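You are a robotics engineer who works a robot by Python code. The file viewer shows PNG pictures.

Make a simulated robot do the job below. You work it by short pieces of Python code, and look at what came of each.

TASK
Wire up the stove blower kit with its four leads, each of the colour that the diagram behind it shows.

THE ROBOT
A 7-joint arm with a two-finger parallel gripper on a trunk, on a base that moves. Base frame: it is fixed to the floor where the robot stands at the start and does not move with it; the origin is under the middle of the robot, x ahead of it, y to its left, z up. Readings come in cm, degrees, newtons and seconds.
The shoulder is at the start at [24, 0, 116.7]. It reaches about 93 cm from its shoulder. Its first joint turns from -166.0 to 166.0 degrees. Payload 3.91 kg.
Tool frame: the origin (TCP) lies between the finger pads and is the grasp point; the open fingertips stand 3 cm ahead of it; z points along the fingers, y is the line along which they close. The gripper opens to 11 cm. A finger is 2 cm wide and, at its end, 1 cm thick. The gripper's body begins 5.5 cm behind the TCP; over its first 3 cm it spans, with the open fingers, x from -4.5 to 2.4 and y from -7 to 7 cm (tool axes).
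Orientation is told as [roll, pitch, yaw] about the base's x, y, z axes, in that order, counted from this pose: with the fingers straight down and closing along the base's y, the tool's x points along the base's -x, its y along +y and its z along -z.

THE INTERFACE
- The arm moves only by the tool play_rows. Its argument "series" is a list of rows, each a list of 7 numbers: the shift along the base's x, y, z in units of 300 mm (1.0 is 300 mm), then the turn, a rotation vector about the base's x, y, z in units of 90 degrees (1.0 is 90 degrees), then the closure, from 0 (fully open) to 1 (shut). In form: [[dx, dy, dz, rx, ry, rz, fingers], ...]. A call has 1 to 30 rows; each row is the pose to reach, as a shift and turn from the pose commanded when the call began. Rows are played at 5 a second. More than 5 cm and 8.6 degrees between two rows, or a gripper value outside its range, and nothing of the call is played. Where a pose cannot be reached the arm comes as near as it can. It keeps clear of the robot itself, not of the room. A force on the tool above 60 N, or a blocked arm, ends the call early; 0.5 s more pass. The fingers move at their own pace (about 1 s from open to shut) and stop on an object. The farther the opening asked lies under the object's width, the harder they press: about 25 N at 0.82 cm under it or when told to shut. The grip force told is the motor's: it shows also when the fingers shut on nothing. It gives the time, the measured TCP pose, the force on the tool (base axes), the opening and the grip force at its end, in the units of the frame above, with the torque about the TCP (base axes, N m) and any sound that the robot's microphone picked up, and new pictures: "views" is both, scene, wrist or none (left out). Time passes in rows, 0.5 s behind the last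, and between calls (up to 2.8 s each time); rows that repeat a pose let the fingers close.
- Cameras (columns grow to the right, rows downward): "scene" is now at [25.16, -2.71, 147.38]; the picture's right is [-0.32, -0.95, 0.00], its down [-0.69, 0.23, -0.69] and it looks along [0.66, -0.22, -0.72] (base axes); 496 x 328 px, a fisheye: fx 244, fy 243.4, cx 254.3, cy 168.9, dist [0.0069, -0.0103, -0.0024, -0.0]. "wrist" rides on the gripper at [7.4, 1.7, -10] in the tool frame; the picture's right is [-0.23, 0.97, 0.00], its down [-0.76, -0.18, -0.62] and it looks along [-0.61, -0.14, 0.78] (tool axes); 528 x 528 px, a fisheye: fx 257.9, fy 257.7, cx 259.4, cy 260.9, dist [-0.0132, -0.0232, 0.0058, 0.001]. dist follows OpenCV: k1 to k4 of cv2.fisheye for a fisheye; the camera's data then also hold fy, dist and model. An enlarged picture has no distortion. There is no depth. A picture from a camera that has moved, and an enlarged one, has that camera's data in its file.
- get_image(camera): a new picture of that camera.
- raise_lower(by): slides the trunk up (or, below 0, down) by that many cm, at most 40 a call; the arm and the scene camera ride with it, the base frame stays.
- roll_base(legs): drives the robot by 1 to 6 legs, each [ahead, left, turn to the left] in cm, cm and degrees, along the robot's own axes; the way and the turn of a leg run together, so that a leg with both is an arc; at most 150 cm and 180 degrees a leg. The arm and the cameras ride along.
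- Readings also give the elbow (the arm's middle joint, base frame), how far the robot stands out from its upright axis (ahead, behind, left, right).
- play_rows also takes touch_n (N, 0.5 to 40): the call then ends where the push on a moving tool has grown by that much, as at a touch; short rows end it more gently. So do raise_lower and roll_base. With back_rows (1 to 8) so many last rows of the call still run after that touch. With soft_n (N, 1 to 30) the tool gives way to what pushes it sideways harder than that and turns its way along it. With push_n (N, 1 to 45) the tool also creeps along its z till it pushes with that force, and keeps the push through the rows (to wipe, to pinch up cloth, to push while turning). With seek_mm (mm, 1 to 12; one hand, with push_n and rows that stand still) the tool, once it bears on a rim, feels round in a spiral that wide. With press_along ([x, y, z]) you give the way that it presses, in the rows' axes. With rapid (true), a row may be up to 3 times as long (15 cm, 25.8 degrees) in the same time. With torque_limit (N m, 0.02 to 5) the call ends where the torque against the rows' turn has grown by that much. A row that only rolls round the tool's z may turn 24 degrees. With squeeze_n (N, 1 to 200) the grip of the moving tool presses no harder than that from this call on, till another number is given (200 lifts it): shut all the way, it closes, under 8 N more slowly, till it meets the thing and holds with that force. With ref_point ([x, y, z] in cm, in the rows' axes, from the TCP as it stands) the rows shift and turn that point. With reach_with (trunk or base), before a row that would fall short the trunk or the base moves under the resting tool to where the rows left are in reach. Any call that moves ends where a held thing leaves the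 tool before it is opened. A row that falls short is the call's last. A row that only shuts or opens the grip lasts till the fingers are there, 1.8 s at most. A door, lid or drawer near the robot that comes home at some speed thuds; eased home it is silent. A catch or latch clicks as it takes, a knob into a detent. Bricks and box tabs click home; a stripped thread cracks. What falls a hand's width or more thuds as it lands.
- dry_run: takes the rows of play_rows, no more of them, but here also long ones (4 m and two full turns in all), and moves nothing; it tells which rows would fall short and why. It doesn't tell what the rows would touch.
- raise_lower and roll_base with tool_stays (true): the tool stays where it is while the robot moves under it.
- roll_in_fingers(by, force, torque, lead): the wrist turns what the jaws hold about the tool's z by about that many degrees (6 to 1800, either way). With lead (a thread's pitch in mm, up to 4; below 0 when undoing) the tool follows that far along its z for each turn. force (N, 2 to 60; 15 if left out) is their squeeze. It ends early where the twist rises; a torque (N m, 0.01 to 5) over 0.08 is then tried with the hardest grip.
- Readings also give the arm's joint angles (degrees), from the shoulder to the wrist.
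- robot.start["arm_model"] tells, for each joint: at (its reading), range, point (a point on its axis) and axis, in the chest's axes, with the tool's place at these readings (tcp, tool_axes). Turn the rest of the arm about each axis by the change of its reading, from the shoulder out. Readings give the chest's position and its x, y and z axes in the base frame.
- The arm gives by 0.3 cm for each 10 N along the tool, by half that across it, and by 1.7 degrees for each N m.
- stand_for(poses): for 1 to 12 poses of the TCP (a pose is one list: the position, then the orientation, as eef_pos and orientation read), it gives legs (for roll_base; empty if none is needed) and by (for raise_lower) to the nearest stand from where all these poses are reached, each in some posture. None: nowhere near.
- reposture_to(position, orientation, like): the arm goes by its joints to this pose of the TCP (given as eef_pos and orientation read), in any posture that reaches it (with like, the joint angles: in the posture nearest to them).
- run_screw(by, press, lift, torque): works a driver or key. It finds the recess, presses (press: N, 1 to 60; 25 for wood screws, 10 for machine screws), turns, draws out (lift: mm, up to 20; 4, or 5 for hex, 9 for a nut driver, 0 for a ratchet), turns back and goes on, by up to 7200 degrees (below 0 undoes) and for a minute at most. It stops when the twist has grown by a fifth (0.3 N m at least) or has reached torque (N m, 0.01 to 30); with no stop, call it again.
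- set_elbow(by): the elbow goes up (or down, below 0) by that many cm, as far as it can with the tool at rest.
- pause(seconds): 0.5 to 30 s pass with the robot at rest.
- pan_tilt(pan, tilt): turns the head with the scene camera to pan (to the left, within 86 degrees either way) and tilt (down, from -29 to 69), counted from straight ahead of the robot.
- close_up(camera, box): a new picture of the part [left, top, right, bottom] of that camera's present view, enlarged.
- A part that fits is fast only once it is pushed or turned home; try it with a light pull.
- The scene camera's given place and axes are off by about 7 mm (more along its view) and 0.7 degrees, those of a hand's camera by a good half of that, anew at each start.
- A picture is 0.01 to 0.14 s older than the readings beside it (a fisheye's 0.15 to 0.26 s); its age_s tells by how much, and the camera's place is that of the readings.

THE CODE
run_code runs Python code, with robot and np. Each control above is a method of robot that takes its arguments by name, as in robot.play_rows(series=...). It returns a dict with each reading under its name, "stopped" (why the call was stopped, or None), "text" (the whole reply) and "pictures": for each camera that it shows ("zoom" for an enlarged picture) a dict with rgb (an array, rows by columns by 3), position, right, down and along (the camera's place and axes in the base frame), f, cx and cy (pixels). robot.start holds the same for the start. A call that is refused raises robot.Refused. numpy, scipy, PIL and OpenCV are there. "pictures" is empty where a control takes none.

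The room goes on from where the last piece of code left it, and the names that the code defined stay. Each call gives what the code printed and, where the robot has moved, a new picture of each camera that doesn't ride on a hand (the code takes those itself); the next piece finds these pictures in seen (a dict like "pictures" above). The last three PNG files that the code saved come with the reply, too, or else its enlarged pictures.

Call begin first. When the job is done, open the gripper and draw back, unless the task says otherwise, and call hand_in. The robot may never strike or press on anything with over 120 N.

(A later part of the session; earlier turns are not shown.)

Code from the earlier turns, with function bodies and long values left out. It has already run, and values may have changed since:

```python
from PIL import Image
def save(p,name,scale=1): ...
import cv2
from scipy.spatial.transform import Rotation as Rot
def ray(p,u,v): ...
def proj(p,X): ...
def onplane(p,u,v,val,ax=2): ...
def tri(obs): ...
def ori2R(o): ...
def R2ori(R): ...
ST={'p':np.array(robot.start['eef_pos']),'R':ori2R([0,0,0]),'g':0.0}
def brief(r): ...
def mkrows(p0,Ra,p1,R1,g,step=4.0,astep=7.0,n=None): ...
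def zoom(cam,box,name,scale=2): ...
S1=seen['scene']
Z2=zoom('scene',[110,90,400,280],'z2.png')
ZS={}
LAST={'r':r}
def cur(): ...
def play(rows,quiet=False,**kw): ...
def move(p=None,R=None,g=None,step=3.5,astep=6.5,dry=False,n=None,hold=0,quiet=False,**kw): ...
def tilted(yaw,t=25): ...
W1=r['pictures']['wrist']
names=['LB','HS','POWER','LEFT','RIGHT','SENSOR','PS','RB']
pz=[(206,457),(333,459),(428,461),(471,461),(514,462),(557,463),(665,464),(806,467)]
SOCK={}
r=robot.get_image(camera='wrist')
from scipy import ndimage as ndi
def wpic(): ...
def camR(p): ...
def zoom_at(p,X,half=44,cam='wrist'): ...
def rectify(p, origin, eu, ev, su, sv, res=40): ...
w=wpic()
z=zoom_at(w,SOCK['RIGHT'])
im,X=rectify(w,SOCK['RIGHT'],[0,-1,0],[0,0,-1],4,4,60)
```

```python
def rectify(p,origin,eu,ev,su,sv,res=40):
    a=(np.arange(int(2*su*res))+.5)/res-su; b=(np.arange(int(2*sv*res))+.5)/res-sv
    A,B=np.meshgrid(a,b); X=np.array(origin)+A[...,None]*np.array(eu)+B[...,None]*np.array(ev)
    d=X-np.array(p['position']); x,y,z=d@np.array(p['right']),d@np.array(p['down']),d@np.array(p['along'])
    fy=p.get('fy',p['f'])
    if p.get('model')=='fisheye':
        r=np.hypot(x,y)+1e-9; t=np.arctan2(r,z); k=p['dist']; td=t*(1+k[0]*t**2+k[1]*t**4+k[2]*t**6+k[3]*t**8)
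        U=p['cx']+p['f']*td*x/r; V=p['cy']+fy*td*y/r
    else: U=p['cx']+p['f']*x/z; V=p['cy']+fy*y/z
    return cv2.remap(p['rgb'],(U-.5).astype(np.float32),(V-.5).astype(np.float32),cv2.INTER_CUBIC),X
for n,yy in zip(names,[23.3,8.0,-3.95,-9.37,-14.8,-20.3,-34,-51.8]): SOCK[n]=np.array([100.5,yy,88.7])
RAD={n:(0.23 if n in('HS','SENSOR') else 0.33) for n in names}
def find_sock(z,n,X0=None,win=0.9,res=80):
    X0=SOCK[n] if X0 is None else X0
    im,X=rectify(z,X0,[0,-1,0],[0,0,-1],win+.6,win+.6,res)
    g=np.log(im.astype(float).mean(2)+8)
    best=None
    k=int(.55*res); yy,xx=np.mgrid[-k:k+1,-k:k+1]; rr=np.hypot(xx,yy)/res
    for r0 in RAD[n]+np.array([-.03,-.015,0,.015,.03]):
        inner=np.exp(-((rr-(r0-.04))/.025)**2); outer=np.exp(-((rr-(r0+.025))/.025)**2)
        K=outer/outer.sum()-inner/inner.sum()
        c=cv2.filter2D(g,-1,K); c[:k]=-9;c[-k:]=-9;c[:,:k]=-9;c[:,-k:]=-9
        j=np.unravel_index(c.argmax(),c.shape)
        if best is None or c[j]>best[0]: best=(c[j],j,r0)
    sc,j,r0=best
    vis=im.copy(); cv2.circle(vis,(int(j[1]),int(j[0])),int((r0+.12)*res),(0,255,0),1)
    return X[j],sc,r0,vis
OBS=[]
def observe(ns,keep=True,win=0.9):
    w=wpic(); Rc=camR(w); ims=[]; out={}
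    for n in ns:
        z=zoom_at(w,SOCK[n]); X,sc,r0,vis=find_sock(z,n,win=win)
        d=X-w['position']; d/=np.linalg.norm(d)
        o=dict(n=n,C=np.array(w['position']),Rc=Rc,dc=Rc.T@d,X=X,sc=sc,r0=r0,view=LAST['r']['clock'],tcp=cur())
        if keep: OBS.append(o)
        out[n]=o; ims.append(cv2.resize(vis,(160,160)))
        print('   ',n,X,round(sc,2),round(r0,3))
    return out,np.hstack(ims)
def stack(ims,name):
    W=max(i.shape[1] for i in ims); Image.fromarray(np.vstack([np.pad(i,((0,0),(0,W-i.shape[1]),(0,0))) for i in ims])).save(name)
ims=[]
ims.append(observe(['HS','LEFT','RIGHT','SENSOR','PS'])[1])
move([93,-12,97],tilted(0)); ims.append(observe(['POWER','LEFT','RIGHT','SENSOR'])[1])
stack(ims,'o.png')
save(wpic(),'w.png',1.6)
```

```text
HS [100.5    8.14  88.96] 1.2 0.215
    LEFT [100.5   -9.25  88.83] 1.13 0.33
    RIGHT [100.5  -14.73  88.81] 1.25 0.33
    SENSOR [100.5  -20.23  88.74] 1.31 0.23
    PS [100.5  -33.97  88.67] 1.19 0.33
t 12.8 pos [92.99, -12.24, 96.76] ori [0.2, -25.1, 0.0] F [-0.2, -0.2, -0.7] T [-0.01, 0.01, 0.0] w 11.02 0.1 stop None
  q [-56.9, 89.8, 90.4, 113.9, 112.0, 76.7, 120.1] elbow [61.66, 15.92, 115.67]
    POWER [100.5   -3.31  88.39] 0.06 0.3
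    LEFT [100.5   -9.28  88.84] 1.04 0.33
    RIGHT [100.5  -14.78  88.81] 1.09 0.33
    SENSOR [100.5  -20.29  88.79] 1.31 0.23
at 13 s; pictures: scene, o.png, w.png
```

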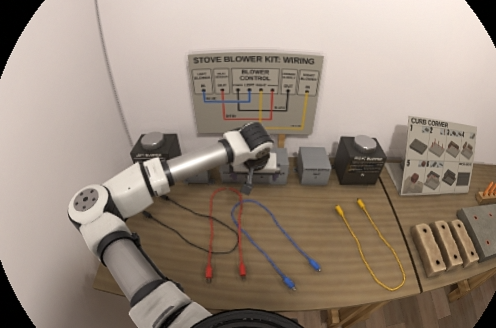

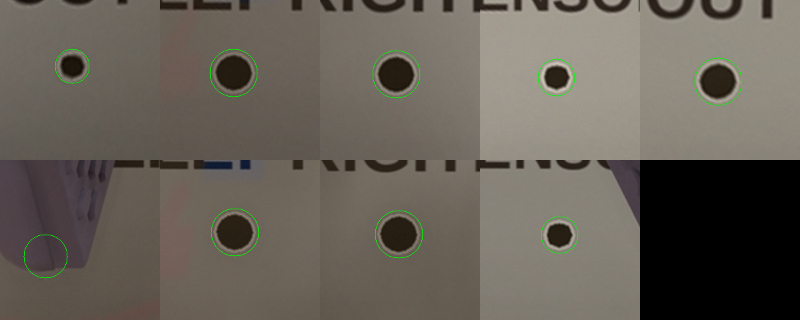

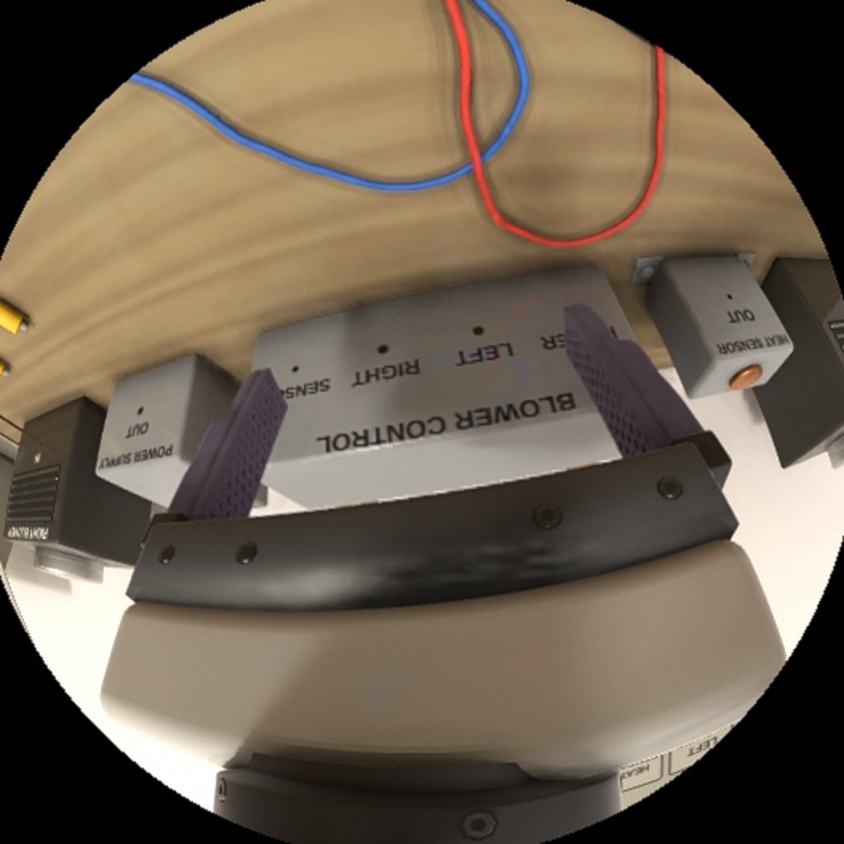

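```python
for n in ['HS','LEFT','RIGHT','SENSOR','PS']:
    SOCK[n]=[o['X'] for o in OBS if o['n']==n][-1].copy()
ims=[]
for p,o in [([92,-7,95],[0,-30,0]),([90,-5,97],[0,-25,-35]),([93,-12,99],[0,-8,0]),([91,-18,97],[0,-25,35]),([90,-12,97],[0,-45,0]),([91,-14,97],[20,-25,0]),([91,-10,97],[-20,-25,0])]:
    move(p,o,hold=2)
    ims.append(observe(['HS','POWER','LEFT','RIGHT','SENSOR','PS'])[1])
stack(ims,'o.png')
```

```text
t 13.7 pos [91.94, -7.0, 95.1] ori [-0.3, -30.0, 0.3] F [0.8, -0.1, -0.3] T [-0.02, 0.01, 0.02] w 11.02 0.1 stop None
  q [-66.2, 88.0, 93.1, 118.3, 118.0, 70.4, 122.8] elbow [56.96, 19.5, 114.1]
    HS [100.5    8.24  88.81] 1.21 0.23
    POWER [100.5   -3.92  88.76] 1.09 0.33
    LEFT [100.5   -9.47  88.72] 1.22 0.33
    RIGHT [100.5  -15.04  88.71] 1.29 0.33
    SENSOR [100.5  -20.61  88.69] 1.31 0.23
    PS [100.5  -34.55  88.62] 1.11 0.33
t 15.5 pos [89.88, -5.15, 96.94] ori [0.3, -25.1, -35.1] F [-0.5, 0.4, 0.8] T [0.0, 0.01, 0.02] w 11.02 0.2 stop None
  q [-72.1, 94.3, 93.3, 113.9, 91.1, 60.4, 172.1] elbow [53.55, 20.79, 118.61]
    HS [100.5    8.05  88.77] 1.06 0.215
    POWER [100.5   -4.08  88.74] 1.34 0.33
    LEFT [100.5   -9.62  88.72] 1.34 0.33
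    RIGHT [100.5  -15.18  88.71] 1.27 0.33
    SENSOR [100.5  -20.74  88.71] 1.18 0.23
    PS [100.5  -34.65  88.66] 0.83 0.315
t 17.1 pos [93.19, -11.94, 98.83] ori [-0.4, -8.2, 0.2] F [0.3, -0.7, -0.8] T [-0.02, -0.02, 0.01] w 11.02 0.1 stop None
  q [-50.8, 102.8, 95.7, 101.1, 84.5, 76.6, 129.8] elbow [64.05, 12.9, 123.42]
    HS [100.5    8.34  88.72] 1.02 0.215
    POWER [100.5   -3.82  88.61] 0.53 0.3
    LEFT [100.5   -9.31  88.58] 1.26 0.33
    RIGHT [100.5  -14.86  88.53] 1.2 0.33
    SENSOR [100.5  -20.45  88.46] 1.26 0.23
    PS [100.5  -34.4   88.35] 1.0 0.33
t 18.9 pos [90.96, -17.87, 97.09] ori [0.0, -25.0, 34.8] F [-0.2, -0.2, -0.4] T [-0.01, 0.01, -0.02] w 11.02 0.1 stop None
  q [-40.8, 108.0, 102.7, 112.4, 102.4, 78.7, 71.1] elbow [67.26, 7.65, 126.18]
    HS [100.5    7.8   89.27] 0.14 0.23
    POWER [100.5   -3.46  88.74] 1.16 0.33
    LEFT [100.5   -8.96  88.7 ] 1.13 0.33
    RIGHT [100.5  -14.49  88.68] 1.02 0.33
    SENSOR [100.5  -20.05  88.64] 1.02 0.23
    PS [100.5  -33.96  88.55] 1.29 0.33
t 20.7 pos [89.72, -12.2, 96.98] ori [0.4, -44.9, -0.1] F [0.6, -0.2, 0.0] T [0.01, 0.01, 0.02] w 11.02 0.0 stop None
  q [-61.5, 107.1, 105.9, 130.8, 136.8, 57.8, 89.2] elbow [58.65, 16.69, 125.37]
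    HS [100.5    8.18  88.81] 1.51 0.215
    POWER [100.5   -3.84  88.79] 1.35 0.33
    LEFT [100.5   -9.33  88.79] 1.3 0.33
    RIGHT [100.5  -14.84  88.78] 1.31 0.33
    SENSOR [100.5  -20.36  88.78] 1.35 0.23
    PS [100.5  -34.15  88.76] 1.25 0.33
t 22.2 pos [91.09, -13.79, 97.18] ori [19.6, -24.8, 0.0] F [-0.3, -0.1, -0.8] T [-0.01, 0.02, 0.03] w 11.02 0.1 stop None
  q [-43.3, 110.4, 105.5, 114.7, 107.2, 79.6, 100.8] elbow [66.4, 8.81, 127.55]
    HS [100.5    8.34  88.99] 1.06 0.215
    POWER [100.5   -3.68  88.93] 1.14 0.33
    LEFT [100.5   -9.17  88.9 ] 1.23 0.33
    RIGHT [100.5  -14.7   88.86] 1.06 0.33
    SENSOR [100.5  -19.72  89.16] 0.12 0.23
    PS [100.5  -34.1   88.75] 1.26 0.33
t 24.2 pos [91.04, -10.13, 96.97] ori [-19.8, -25.4, 0.3] F [0.4, -1.2, 0.7] T [0.03, -0.01, -0.02] w 11.02 0.0 stop None
  q [-68.8, 95.4, 95.5, 115.1, 91.7, 51.2, 136.5] elbow [55.49, 20.24, 118.78]
    HS [100.5    8.16  88.72] 0.78 0.2
    POWER [100.5   -4.82  89.17] 0.14 0.33
    LEFT [100.5   -9.57  88.64] 1.2 0.33
    RIGHT [100.5  -15.15  88.61] 1.33 0.33
    SENSOR [100.5  -20.75  88.59] 1.33 0.23
    PS [100.5  -34.73  88.54] 1.09 0.33
at 24 s; pictures: scene, o.png
```

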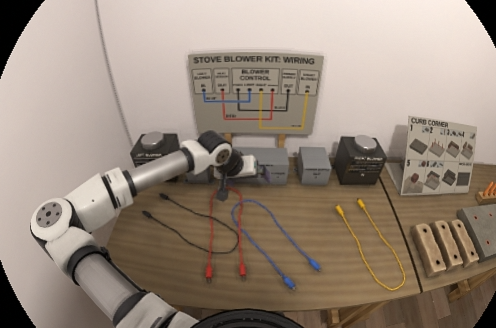

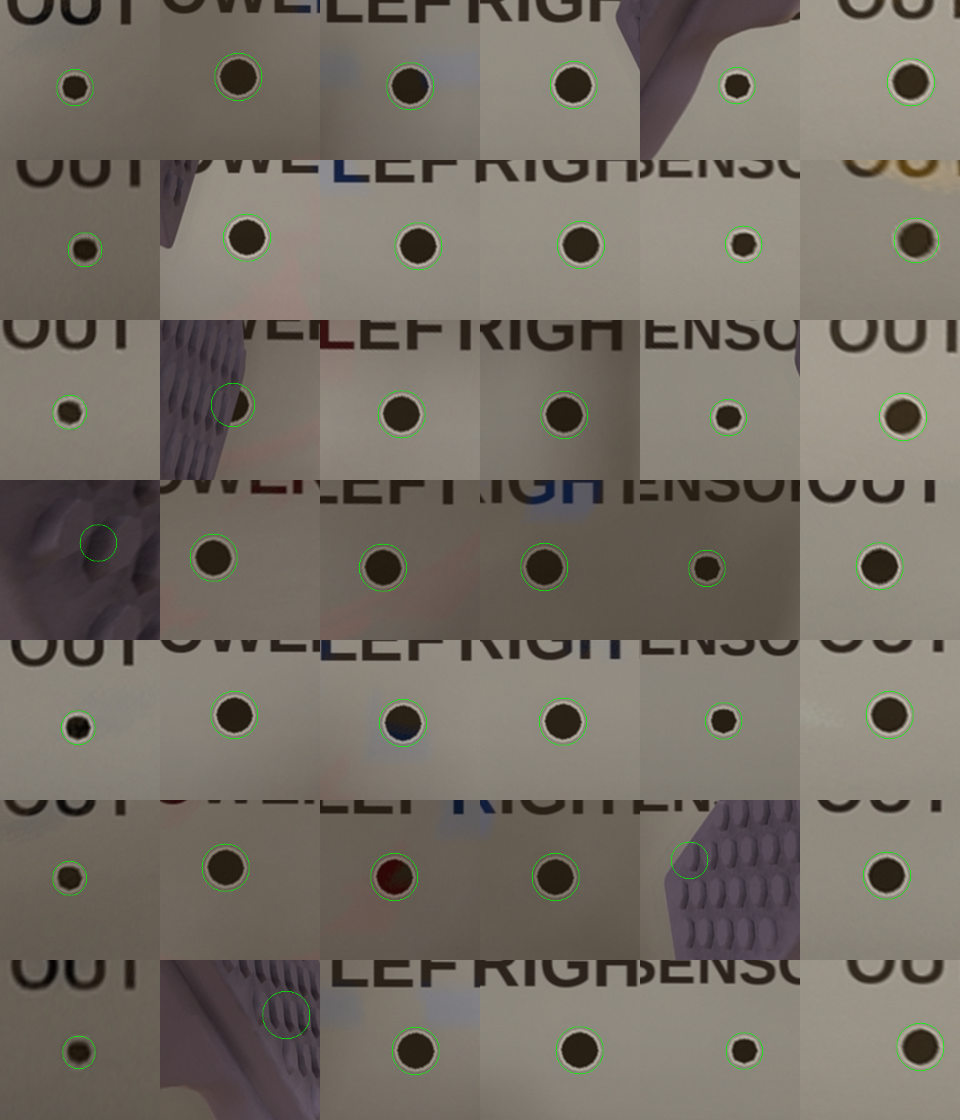

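```python
from scipy.optimize import least_squares
def bundle(sp=0.08,sr=0.15,verbose=True):
    ob=[o for o in OBS if o['sc']>0.7]
    ns=sorted({o['n'] for o in ob},key=names.index); vs=sorted({o['view'] for o in ob})
    def unpack(x): return x[:3],x[3:6],x[6:6+3*len(ns)].reshape(-1,3),x[6+3*len(ns):].reshape(-1,6)
    def res(x):
        rc,tc,P,V=unpack(x); Rcorr=Rot.from_rotvec(rc,degrees=True).as_matrix(); out=[]
        RV=Rot.from_rotvec(V[:,3:],degrees=True).as_matrix()
        for o in ob:
            i=vs.index(o['view']); tp=o['tcp'][0]
            C=tp+RV[i]@(o['C']+o['Rc']@tc-tp)+V[i,:3]; d=RV[i]@o['Rc']@Rcorr@o['dc']
            e=P[ns.index(o['n'])]-C; e/=np.linalg.norm(e)
            out+=list(np.cross(e,d)/0.0006)
        out+=list(rc/0.4)+list(tc/0.4)+list(V[:,:3].ravel()/sp)+list(V[:,3:].ravel()/sr)
        return np.array(out)
    x0=np.r_[np.zeros(6),np.array([SOCK[n] for n in ns]).ravel(),np.zeros(6*len(vs))]
    s=least_squares(res,x0); rc,tc,P,V=unpack(s.x)
    sd=np.sqrt(np.diag(np.linalg.inv(s.jac.T@s.jac)))
    if verbose:
        print('rc',rc,sd[:3],'tc',tc,sd[3:6],'rms',np.sqrt(np.mean(s.fun[:3*len(ob)]**2)))
        for i,n in enumerate(ns): print(n,P[i],sd[6+3*i:9+3*i])
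        print(V)
    return rc,tc,dict(zip(ns,P))
rc,tc,P=bundle()
```

```text
rc [ 0.13 -0.16 -0.01] [0.16 0.23 0.24] tc [-0.03  0.14  0.09] [0.15 0.13 0.18] rms 0.1804845397927753
HS [100.2    7.75  89.16] [0.13 0.16 0.17]
POWER [100.09  -4.09  89.17] [0.1  0.12 0.14]
LEFT [100.04  -9.46  89.18] [0.09 0.11 0.14]
RIGHT [ 99.99 -14.83  89.18] [0.09 0.12 0.14]
SENSOR [ 99.94 -20.2   89.19] [0.1  0.13 0.14]
PS [ 99.85 -33.56  89.19] [0.14 0.19 0.17]
[[-0.06 -0.03 -0.03 -0.01  0.07  0.09]
 [-0.12 -0.03 -0.02 -0.03  0.06 -0.05]
 [ 0.09  0.    0.02 -0.06 -0.04 -0.03]
 [ 0.04 -0.01  0.03  0.01 -0.04 -0.05]
 [-0.05  0.01  0.   -0.05  0.03 -0.03]
 [ 0.02 -0.01 -0.02  0.02 -0.    0.04]
 [-0.01  0.01  0.08  0.06 -0.05  0.02]
 [-0.02 -0.   -0.09  0.01  0.06  0.02]
 [ 0.12  0.07  0.01 -0.02 -0.06  0.05]]
at 24 s; pictures: none, as the robot has not moved
```

```python
CAL={'rc':rc,'tc':tc}
for n in P: SOCK[n]=P[n].copy()
SOCK['RB']=np.array([99.7,-50.8,89.2]); SOCK['LB']=np.array([100.3,22.8,89.2])
def corr(p,w=None):
    # corrected copy of a wrist picture or of an enlarged one (w: the whole wrist picture at this pose)
    Rc=camR(p if w is None else w); Rw=Rc@Rot.from_rotvec(CAL['rc'],degrees=True).as_matrix()@Rc.T
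    q=dict(p); q['position']=np.array(p['position'])+Rc@CAL['tc']
    for k in('right','down','along'): q[k]=Rw@np.array(p[k])
    return q
def observe(ns,keep=True,win=0.9):
    w=wpic(); Rc=camR(w); wc=corr(w); ims=[]; out={}
    for n in ns:
        z=corr(zoom_at(wc,SOCK[n]),w); X,sc,r0,vis=find_sock(z,n,win=win)
        d=X-wc['position']; d/=np.linalg.norm(d)
        o=dict(n=n,C=np.array(w['position']),Rc=Rc,dc=camR(wc).T@d,X=X,sc=sc,r0=r0,view=LAST['r']['clock'],tcp=cur())
        if keep: OBS.append(o)
        out[n]=o; ims.append(cv2.resize(vis,(160,160)))
        print('   ',n,X,round(sc,2),round(r0,3))
    return out,np.hstack(ims)
ims=[]
move([89,-30,98],[0,-25,0],hold=2); ims.append(observe(['RIGHT','SENSOR','PS','RB'])[1])
move([88,-46,97],[0,-25,0],hold=2); ims.append(observe(['SENSOR','PS','RB'])[1])
stack(ims,'o.png')
w=wpic(); save(w,'w.png',1.6)
z=corr(zoom_at(w,SOCK['RB']),w); im,X=rectify(z,SOCK['RB'],[0,-1,0],[0,0,-1],4,4,80); Image.fromarray(im).save('r.png')
```

```text
t 25.9 pos [88.67, -29.88, 97.72] ori [0.0, -24.6, 0.1] F [-0.2, 0.1, 0.6] T [-0.04, -0.01, -0.01] w 11.02 0.1 stop None
  q [-32.8, 106.3, 99.3, 114.6, 104.1, 71.8, 93.5] elbow [70.09, 4.05, 124.84]
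    RIGHT [ 99.99 -14.98  89.19] 1.05 0.315
    SENSOR [ 99.94 -21.1   88.28] 0.22 0.2
    PS [ 99.85 -33.74  89.18] 1.23 0.33
    RB [ 99.7  -51.33  89.18] 1.27 0.315
t 27.5 pos [88.24, -45.98, 97.01] ori [0.0, -24.8, -0.1] F [-1.2, -0.1, -0.6] T [0.04, 0.0, -0.02] w 11.02 0.1 stop None
  q [-7.6, 102.7, 101.6, 97.4, 104.2, 77.3, 86.8] elbow [74.59, -10.72, 122.73]
    SENSOR [ 99.94 -20.21  89.11] 0.56 0.2
    PS [ 99.85 -32.93  88.9 ] 0.06 0.3
    RB [ 99.7  -51.06  89.16] 1.18 0.33
at 27 s; pictures: scene, o.png, w.png, r.png
```

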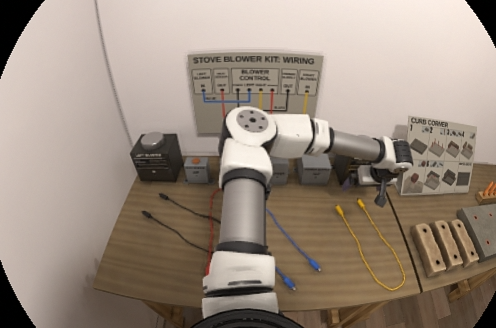

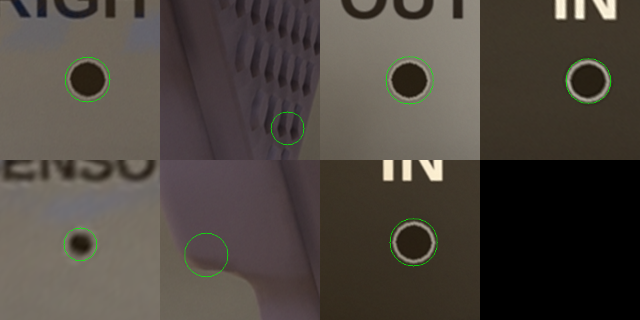

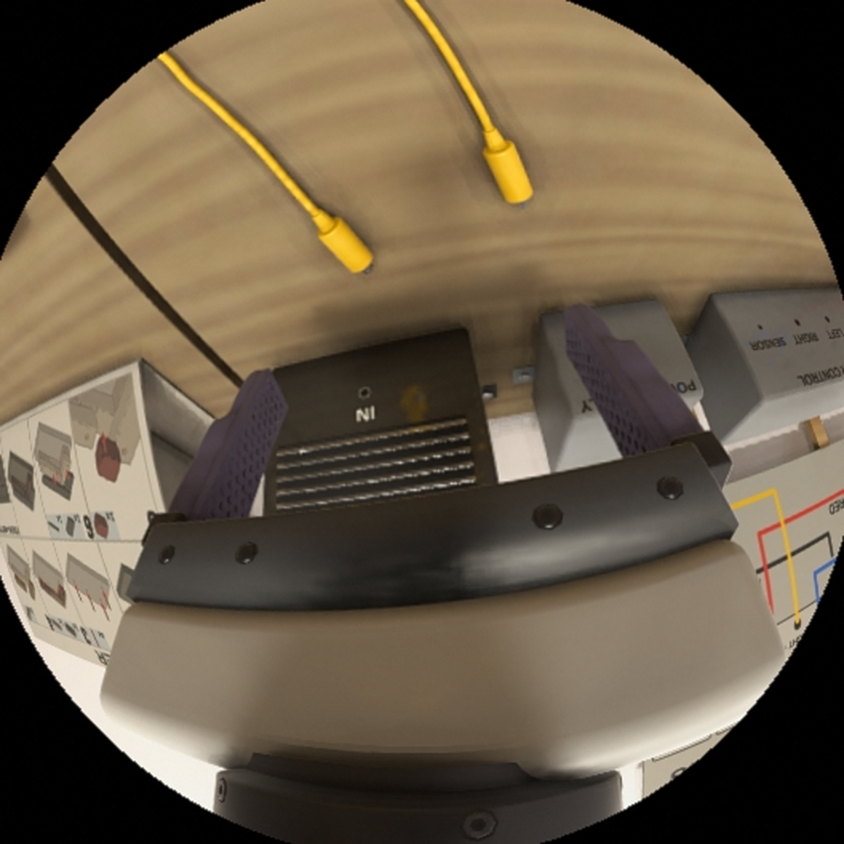

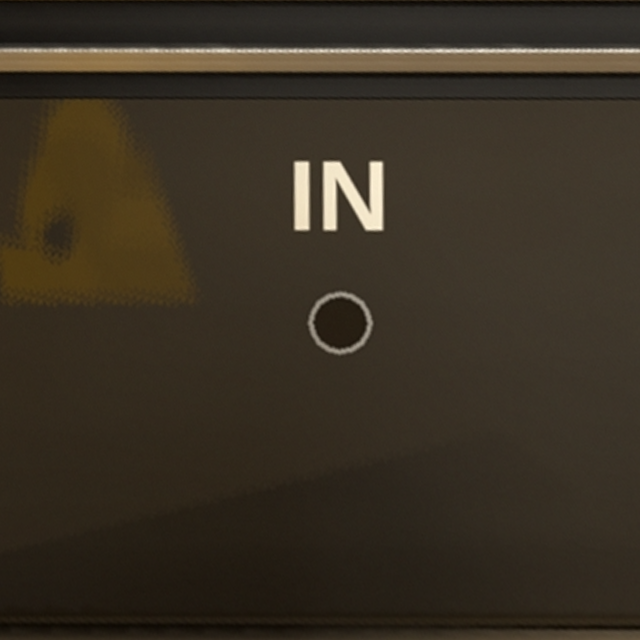

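```python
rc,tc,P=bundle(sp=0.06,sr=0.1); CAL={'rc':rc,'tc':tc}
for n in P: SOCK[n]=P[n].copy()
from PIL import ImageDraw
def topview(X0,zp,half=4,res=100,yaw=0,cam='wrist',w=None,zh=None):
    if cam=='wrist':
        w=wpic() if w is None else w; wc=corr(w)
        X=np.array([X0[0],X0[1],zp]); dist=np.linalg.norm(X-wc['position'])
        z=corr(zoom_at(wc,X,half=zh or int(np.clip(1.15*half/dist*258,44,200))),w)
    else:
        w=robot.get_image(camera='scene')['pictures']['scene']; X=np.array([X0[0],X0[1],zp]); dist=np.linalg.norm(X-w['position'])
        z=zoom_at(w,X,half=int(np.clip(1.15*half/dist*244,41,160)),cam='scene')
    c,s=np.cos(np.radians(yaw)),np.sin(np.radians(yaw))
    im,G=rectify(z,X,[s,-c,0],[-c,-s,0],half,half,res)
    return im,G,z
def grid(im,res,half,step=1):
    I=Image.fromarray(im); d=ImageDraw.Draw(I)
    for a in np.arange(-int(half),int(half)+1,step):
        for b in np.arange(-int(half),int(half)+1,step):
            x,y=(a+half)*res,(b+half)*res; L=10 if (a==0 and b==0) else 3
            d.line([x-L,y,x+L,y],fill=(0,255,0)); d.line([x,y-L,x,y+L],fill=(0,255,0))
    return np.array(I)
print(onplane(corr(w),345/1.6,245/1.6,86.25),onplane(corr(w),510/1.6,172/1.6,86.25))
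c=onplane(corr(w),345/1.6,245/1.6,86.25)
imA,G,zA=topview(c,86.25,4,80,25)
move([97-6,-44,103],[0,0,25],hold=2)
imB,G,zB=topview(c,86.25,4,80,25)
Image.fromarray(np.hstack([grid(imA,80,4),grid(imB,80,4)])).save('t.png')
save(wpic(),'w.png',1.6)
```

```text
rc [ 0.15 -0.2   0.02] [0.12 0.14 0.11] tc [-0.01  0.15 -0.02] [0.09 0.1  0.1 ] rms 0.20866296739424725
HS [100.23   7.86  89.13] [0.1  0.09 0.12]
POWER [100.11  -4.04  89.14] [0.07 0.08 0.1 ]
LEFT [100.06  -9.44  89.14] [0.07 0.08 0.1 ]
RIGHT [100.   -14.85  89.15] [0.07 0.08 0.1 ]
SENSOR [ 99.96 -20.25  89.15] [0.07 0.09 0.1 ]
PS [ 99.87 -33.71  89.12] [0.1  0.1  0.11]
RB [ 99.27 -50.94  89.42] [0.22 0.13 0.17]
[[-0.08 -0.03 -0.   -0.03  0.06  0.06]
 [-0.11 -0.04 -0.03 -0.02  0.05 -0.04]
 [ 0.1   0.02  0.01 -0.04 -0.03 -0.01]
 [ 0.03 -0.    0.02  0.02 -0.02 -0.03]
 [-0.04 -0.   -0.   -0.03  0.02 -0.02]
 [ 0.01 -0.03 -0.02  0.01  0.    0.  ]
 [-0.01  0.    0.09  0.05 -0.04  0.01]
 [-0.02 -0.01 -0.09  0.01  0.05 -0.  ]
 [ 0.12  0.06  0.01 -0.01 -0.05  0.06]
 [-0.    0.03 -0.01  0.01  0.01  0.03]
 [ 0.01 -0.    0.01 -0.   -0.01  0.  ]]
[ 89.86 -48.95  86.25] [ 87.53 -40.34  86.25]
t 29.3 pos [91.14, -44.2, 103.22] ori [-0.3, 0.0, 25.1] F [-0.2, 0.6, 0.2] T [0.01, 0.0, -0.01] w 11.02 0.0 stop None
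  q [-6.1, 100.8, 92.0, 74.4, 79.0, 90.7, 86.6] elbow [74.71, -11.9, 122.49]
at 29 s; pictures: scene, t.png, w.png
```

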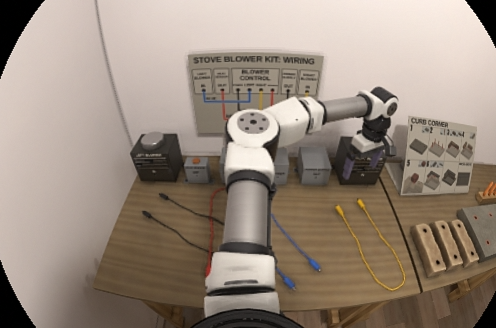

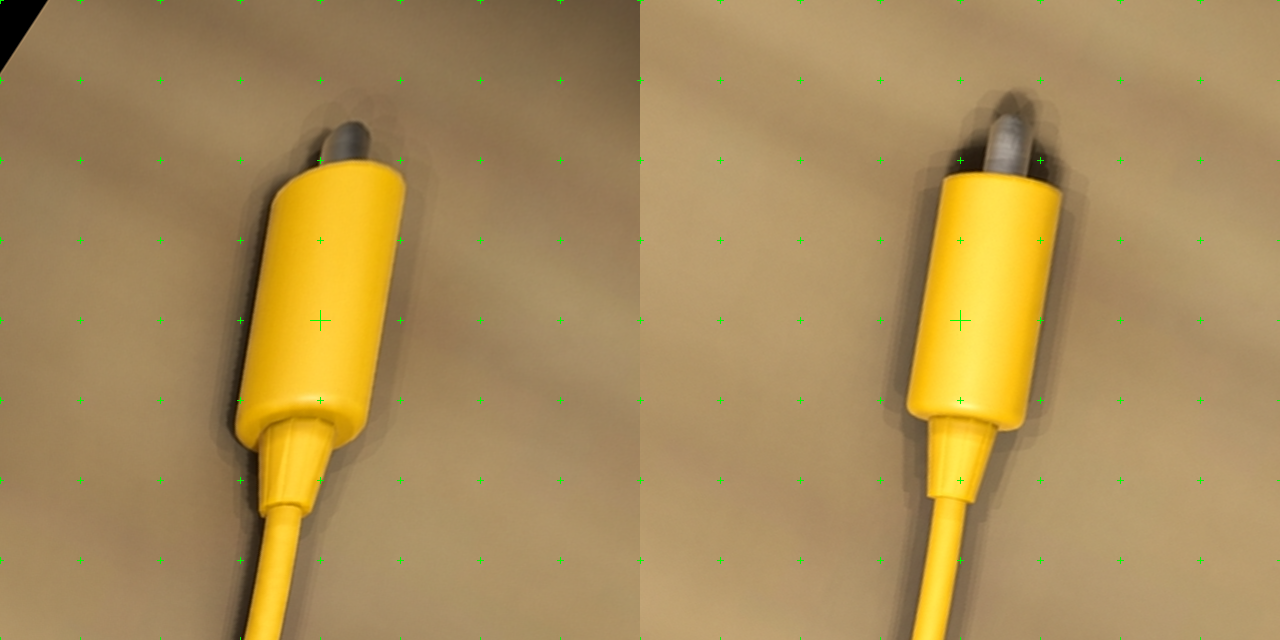

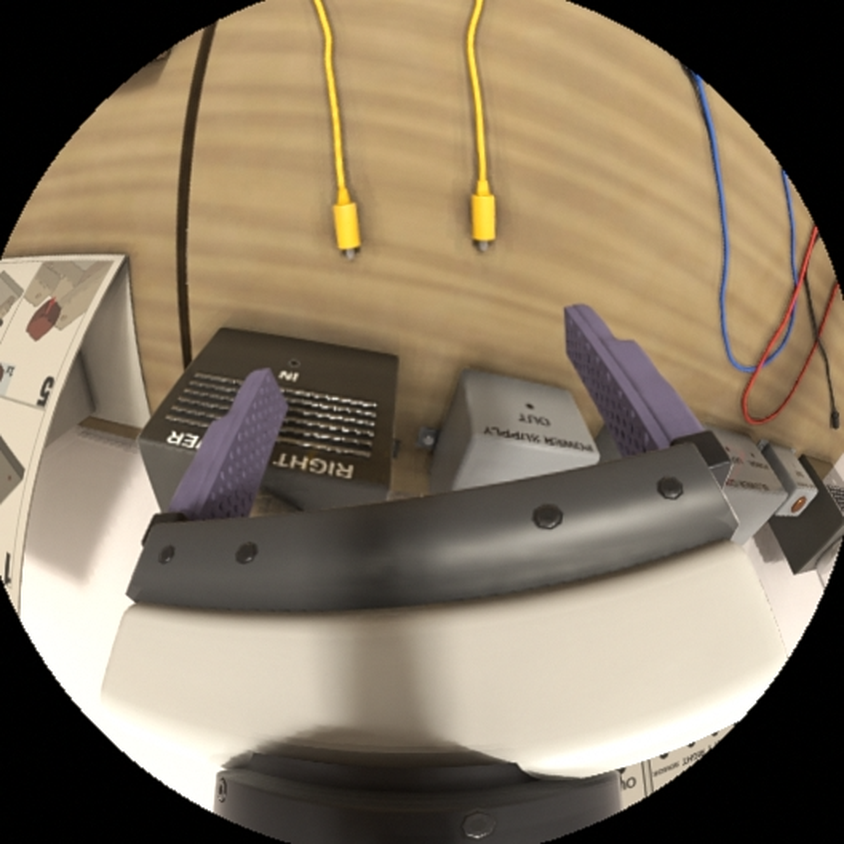

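```python
move([80,-44,98],[0,-25,60],g=0.87,hold=3)
w=wpic(); p,R=cur(); wc=corr(w)
z=corr(zoom_at(wc,p+R@[0,0,2],half=70),w)
I=Image.fromarray(z['rgb']).resize((1056,1056),Image.LANCZOS); d=ImageDraw.Draw(I)
hw=LAST['r']['grip_width']/2
for s in(-1,1):
    pts=[tuple(2*proj(z,p+R@np.array(q))) for q in([1,s*hw,0],[1,s*hw,3],[-1,s*hw,3],[-1,s*hw,0])]
    d.line(pts,fill=(0,255,0))
I.save('f.png')
S=robot.get_image(camera='scene')['pictures']['scene']
zs=zoom_at(S,p+R@[0,0,-5],half=45,cam='scene'); save(zs,'s.png',2)
```

```text
t 31.4 pos [79.92, -43.92, 98.0] ori [0.2, -25.3, 60.2] F [0.4, -0.2, 0.8] T [0.01, -0.01, -0.04] w 1.37 0.0 stop None
  q [1.5, 106.7, 104.6, 95.0, 85.3, 97.3, 26.6] elbow [73.62, -16.41, 125.03]
at 31 s; pictures: scene, f.png, s.png
```

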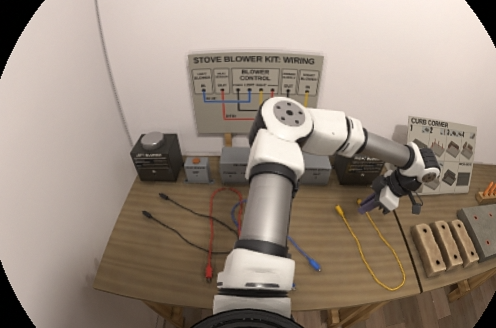

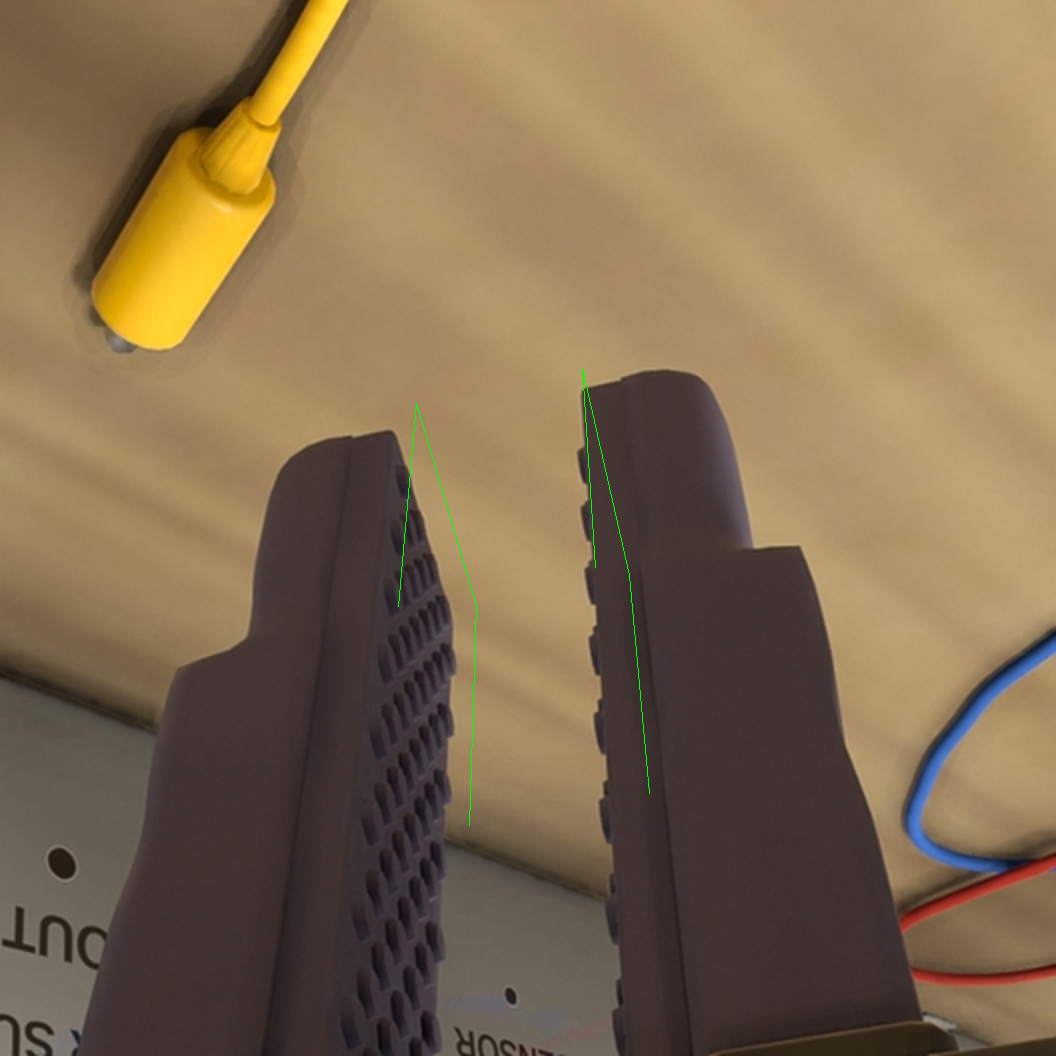

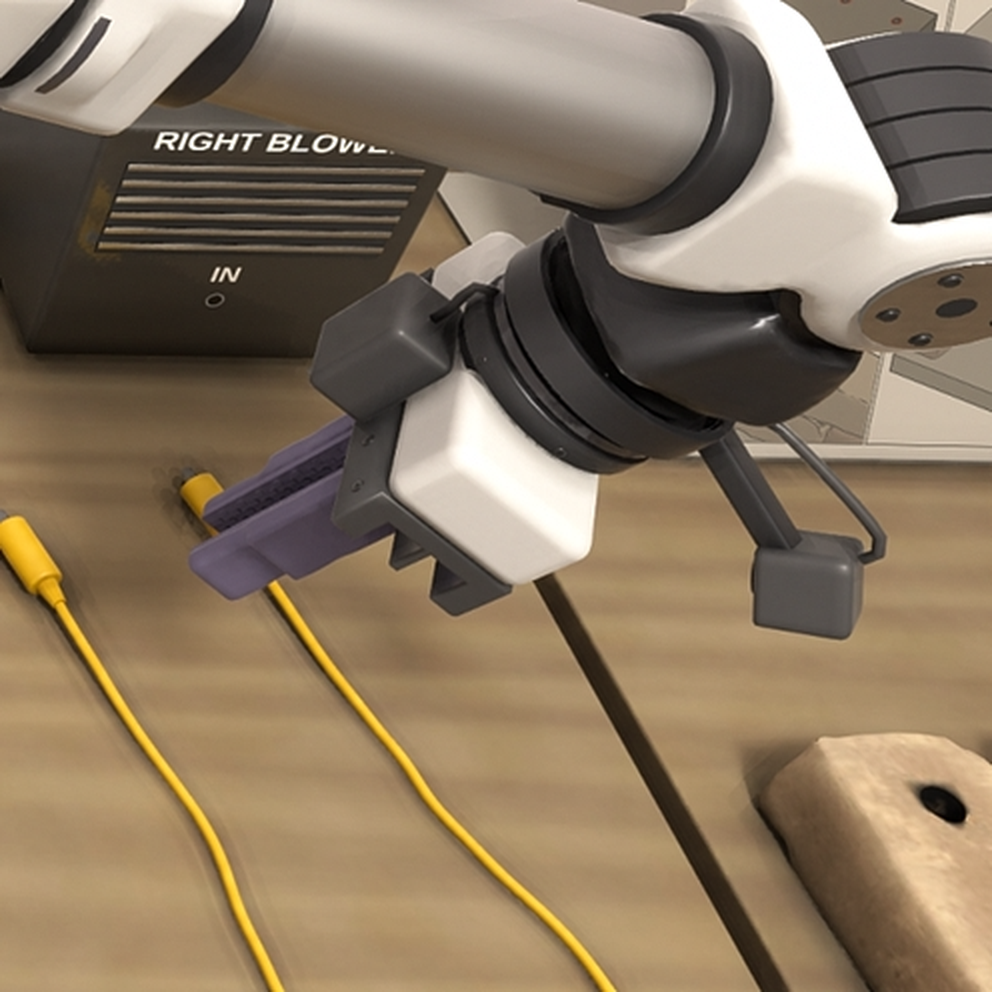

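```python
print('blower top',onplane(Z2,757/2,403/2,99.6,0),onplane(Z2,893/2,405/2,99.6,0),'ctl top',onplane(Z2,500/2,424/2,100,0),'ps',onplane(Z2,670/2,437/2,100,0))
TZ=85.35; RP=0.725; LB_=2.95
def axis_dir(yaw,pitch=0):
    y,p=np.radians([yaw,pitch]); return np.array([np.cos(y)*np.cos(p),np.sin(y)*np.cos(p),np.sin(p)])
def circ(c,a,r,n=48):
    u=np.cross(a,[0,0,1.]); u/=np.linalg.norm(u); v=np.cross(u,a); t=np.linspace(0,2*np.pi,n+1)
    return c+r*(np.cos(t)[:,None]*u+np.sin(t)[:,None]*v)
def projN(p,X):
    d=np.array(X)-np.array(p['position']); x,y,z=d@np.array(p['right']),d@np.array(p['down']),d@np.array(p['along'])
    return np.stack([p['cx']+p['f']*x/z,p['cy']+p.get('fy',p['f'])*y/z],-1)
def overlay(z,c,a,small=False,extra=(),scale=2,rot=True):
    I=Image.fromarray(z['rgb']).resize((z['rgb'].shape[1]*scale,z['rgb'].shape[0]*scale),Image.LANCZOS); d=ImageDraw.Draw(I)
    pr,pl=(0.175,1.4) if small else (0.275,0.95)
    if c is not None:
        for s,r in((-LB_/2,RP),(LB_/2,RP),(LB_/2+pl,pr*.6),(-LB_/2-1.0,0.29)):
            d.line([tuple(q) for q in scale*projN(z,circ(c+s*a,a,r))],fill=(0,255,0))
    for pts in extra: d.line([tuple(q) for q in scale*projN(z,pts)],fill=(255,0,255))
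    return I.rotate(180) if rot else I
def tcp_for(c,yaw,t,h,s=0.0):
    # TCP so that the lowest finger corner is h over the table, tip centre s ahead of c
    R=tilted(yaw,t); tip=np.array([c[0],c[1],TZ+h+np.sin(np.radians(t))])+s*axis_dir(yaw)
    return tip-R@[0,0,3.0],R
def fingers(p,R,wd):
    return [np.array([p+R@np.array(q) for q in([1,s*wd/2,0],[1,s*wd/2,3],[-1,s*wd/2,3],[-1,s*wd/2,0])]) for s in(-1,1)]
c=G[301,983-640].copy(); c[2]=TZ+RP; yaw=16; print(c)
p,R=tcp_for(c,yaw,25,3.0)
move(p,R,g=0.68,hold=2)
w=wpic(); z=corr(zoom_at(corr(w),c,half=60),w)
overlay(z,c,axis_dir(yaw),extra=fingers(*cur(),LAST['r']['grip_width'])).save('f.png')
```

```text
blower top [ 99.6  -41.99  99.81] [ 99.6  -57.46  99.48] ctl top [100.   -13.06  96.38] ps [100.   -33.23  94.29]
[ 90.19 -49.12  86.07]
t 33.3 pos [88.91, -49.58, 91.53] ori [0.0, -24.8, 15.7] F [-0.2, 0.1, -0.5] T [-0.01, -0.02, -0.03] w 3.49 0.1 stop None
  q [3.9, 100.4, 110.1, 85.1, 102.2, 77.4, 72.3] elbow [74.51, -17.9, 121.09]
at 33 s; pictures: scene, f.png
```

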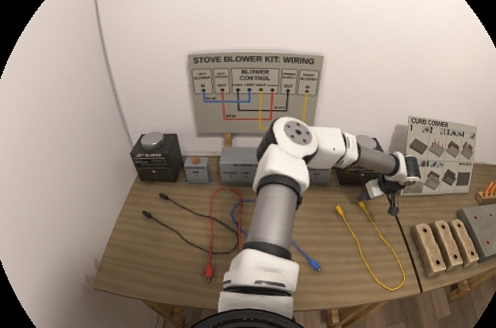

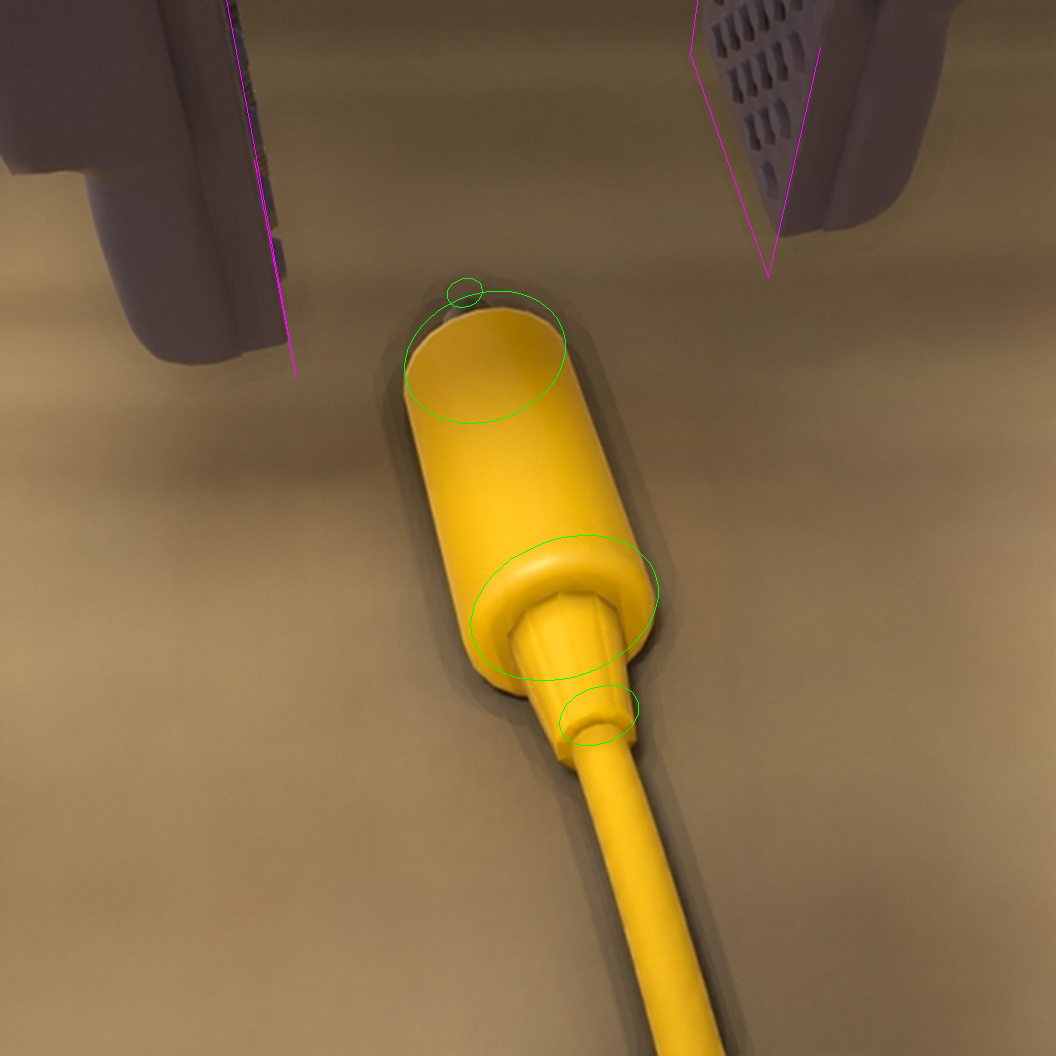

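```python
from scipy.spatial import ConvexHull
def colmask(rgb,col):
    f=cv2.GaussianBlur(rgb.astype(np.float32),(0,0),0.7)+2; r,g,b=f[...,0],f[...,1],f[...,2]
    if col=='yellow': s=np.minimum((0.40-b/r)/0.05,(r-70)/15)
    elif col=='red': s=np.minimum((0.52-g/r)/0.05,(r-45)/10)
    elif col=='blue': s=(b/r-1.35)/0.1
    else: s=np.minimum((b/r-0.74)/0.03,(g/r-0.89)/0.015)
    return 1/(1+np.exp(-np.clip(s*2,-20,20)))
def fingermask(rgb):
    f=cv2.GaussianBlur(rgb.astype(np.float32),(0,0),1.0)+2; r,g,b=f[...,0],f[...,1],f[...,2]
    return ((b/g>0.93)&(g/r<0.9)&(g/r>0.66)&(b/r>0.7)&(b/r<1.25))
GEO={'R':0.725,'L':2.95}
def model_pts(c,a,R,L):
    u=np.cross(a,[0,0,1.]); u/=np.linalg.norm(u); v=np.cross(u,a); t=np.linspace(0,2*np.pi,72,endpoint=False)
    ring=np.cos(t)[:,None]*u+np.sin(t)[:,None]*v
    prof=[(L/2,R-.03),(L/2-.03,R),(-L/2+.15,R),(-L/2+.044,R-.044),(-L/2,R-.15)]
    return np.vstack([c+s*a+r*ring for s,r in prof])
def hull2(z,c,a,R,L):
    q=projN(z,model_pts(c,a,R,L)); return ConvexHull(q),q
def edge_points(z,col,c,a,R,L,rng):
    M=colmask(z['rgb'],col); F=ndi.binary_dilation(fingermask(z['rgb'])&(M<.5),iterations=1).astype(float)
    H,q=hull2(z,c,a,R,L); V=q[H.vertices]; V=np.vstack([V,V[:1]])
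    sl=np.r_[0,np.cumsum(np.linalg.norm(np.diff(V,axis=0),axis=1))]; ss=np.linspace(0,sl[-1],140,endpoint=False)
    P=np.stack([np.interp(ss,sl,V[:,0]),np.interp(ss,sl,V[:,1])],1); T=np.roll(P,-1,0)-np.roll(P,1,0); N=np.stack([T[:,1],-T[:,0]],1); N/=np.linalg.norm(N,axis=1)[:,None]
    if np.mean(np.sum(N*(P-P.mean(0)),1))<0: N=-N
    cone=ConvexHull(projN(z,np.vstack([circ(c-L/2*a,a,.55),circ(c-(L/2+1.2)*a,a,.42)])))
    t=np.arange(-rng,rng+.1,.5); E=[]
    for p_,n_ in zip(P,N):
        if (cone.equations[:,:2]@p_+cone.equations[:,2]).max()<3: continue
        pts=p_+t[:,None]*n_; m=ndi.map_coordinates(M,[pts[:,1]-.5,pts[:,0]-.5],order=1)
        j=np.where((m[:-1]>=.5)&(m[1:]<.5))[0]
        if len(j)==0: continue
        j=j[np.argmin(np.abs(t[j]))]; e=p_+(t[j]+.5*(m[j]-.5)/(m[j]-m[j+1]))*n_
        o=e+np.array([2,3,5])[:,None]*n_
        if ndi.map_coordinates(F,[o[:,1]-.5,o[:,0]-.5],order=0).mean()>.3: continue
        E.append(e)
    return np.array(E)
def fitplug(zs,col,c,yaw,pitch=0,sig=(.5,.5,.03,10,.5),geo=False,extra=None):
    x0=np.r_[c,yaw,pitch,GEO['R'],GEO['L']]; x=x0.copy(); sg=np.r_[sig,(.1,.2) if geo else (1e-3,1e-3)]
    for rng in (30,16,8,5):
        Es=[edge_points(z,col,x[:3],axis_dir(x[3],x[4]),x[5],x[6],rng) for z in zs]
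        def res(x):
            out=[]
            for z,E in zip(zs,Es):
                H,q=hull2(z,x[:3],axis_dir(x[3],x[4]),x[5],x[6]); d=(E@H.equations[:,:2].T+H.equations[:,2]).max(1)/1.5
                k=max(rng/8,.7); out+=list(np.sign(d)*k*np.sqrt(np.log1p((d/k)**2)))
            return np.r_[out,(x-x0)/sg,extra(x) if extra else []]
        s=least_squares(res,x,x_scale=np.r_[.1,.1,.1,2,2,.02,.05]); x=s.x
    n=sum(len(E) for E in Es); sd=np.sqrt(np.diag(np.linalg.inv(s.jac.T@s.jac)))
    print('fit',x,'sd',sd[:5],'n',n,'rms px',round(1.5*np.sqrt(np.mean(s.fun[:n]**2)),2))
    return x,Es
def showfit(z,x,E,small=False,extra=(),name='f.png'):
    I=overlay(z,x[:3],axis_dir(x[3],x[4]),small,extra,rot=False); d=ImageDraw.Draw(I)
    for e in E: d.ellipse([2*e[0]-1.5,2*e[1]-1.5,2*e[0]+1.5,2*e[1]+1.5],fill=(0,255,255))
    I=I.rotate(180)
    if name: I.save(name)
    return I
zC=z
x,Es=fitplug([zA,zB,zC],'yellow',c,16,sig=(.5,.5,.5,10,3),geo=True)
x,Es=fitplug([zC],'yellow',c,16,sig=(.5,.5,.03,10,3),geo=True)
showfit(zC,x,Es[0])
p,R=tcp_for(x[:3],x[3],25,1.0); move(p,R,hold=1)
p,R=tcp_for(x[:3],x[3],25,-0.8); r=move(p,R,step=0.15,touch_n=3); print(r['text'])
p,R=cur(); print('lowest corner z',(p+R@[1,0,3])[2])
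```

```text
fit [ 90.39 -49.07  85.63  16.2    2.5    0.78   2.97] sd [0.01 0.   0.01 0.22 0.71] n 345 rms px 1.06
fit [ 89.95 -49.13  86.07  15.9    2.18   0.75   2.88] sd [0.03 0.01 0.03 0.29 1.76] n 117 rms px 0.44
t 34.1 pos [88.76, -49.29, 89.55] ori [-0.1, -24.8, 15.8] F [-0.1, 1.1, -0.3] T [-0.04, -0.05, 0.0] w 3.49 0.1 stop None
  q [4.1, 98.9, 111.5, 85.2, 103.7, 76.2, 71.0] elbow [74.51, -17.86, 119.72]
t 36.8 pos [88.81, -49.43, 88.13] ori [0.1, -25.1, 15.7] F [0.9, -0.1, 0.0] T [-0.01, 0.0, -0.02] w 3.49 0.0 stop stopped in row 11: the force on the tool changed by as much as was asked; the commanded pose now lies on the row's line, as far along as the tool got
  q [4.8, 97.8, 112.5, 84.3, 104.8, 75.5, 70.6] elbow [74.4, -18.49, 119.22]
clock: 36.8
eef_pos: [88.81, -49.43, 88.13]
orientation: [0.1, -25.1, 15.7]
contact_force: [0.9, -0.1, 0.0]
ft_torque: [-0.01, 0.0, -0.02]
grip_width: 3.49
grasp_force: 0.0
joint angles: [4.8, 97.8, 112.5, 84.3, 104.8, 75.5, 70.6]
elbow: [74.4, -18.49, 119.22]
joints allow a turn about the tool's z of: [100.0, -270.0]
trunk travel left (down, up): [-67.2, 1.1]
robot x, y, heading: [15.35, -11.93, -0.1]
stands out: [76.6, 34.0, 34.0, 44.4]
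chest position: [29.11, -11.96, 115.59]
chest axes: [[1.0, -0.0024, 0.0001], [0.0024, 1.0, 0.0], [-0.0001, 0.0, 1.0]]
head pan, tilt: [0.0, 42.0]
stopped in row 11: the force on the tool changed by as much as was asked; the commanded pose now lies on the row's line, as far along as the tool got
lowest corner z 84.9890983180006
at 37 s; pictures: scene, f.png
```

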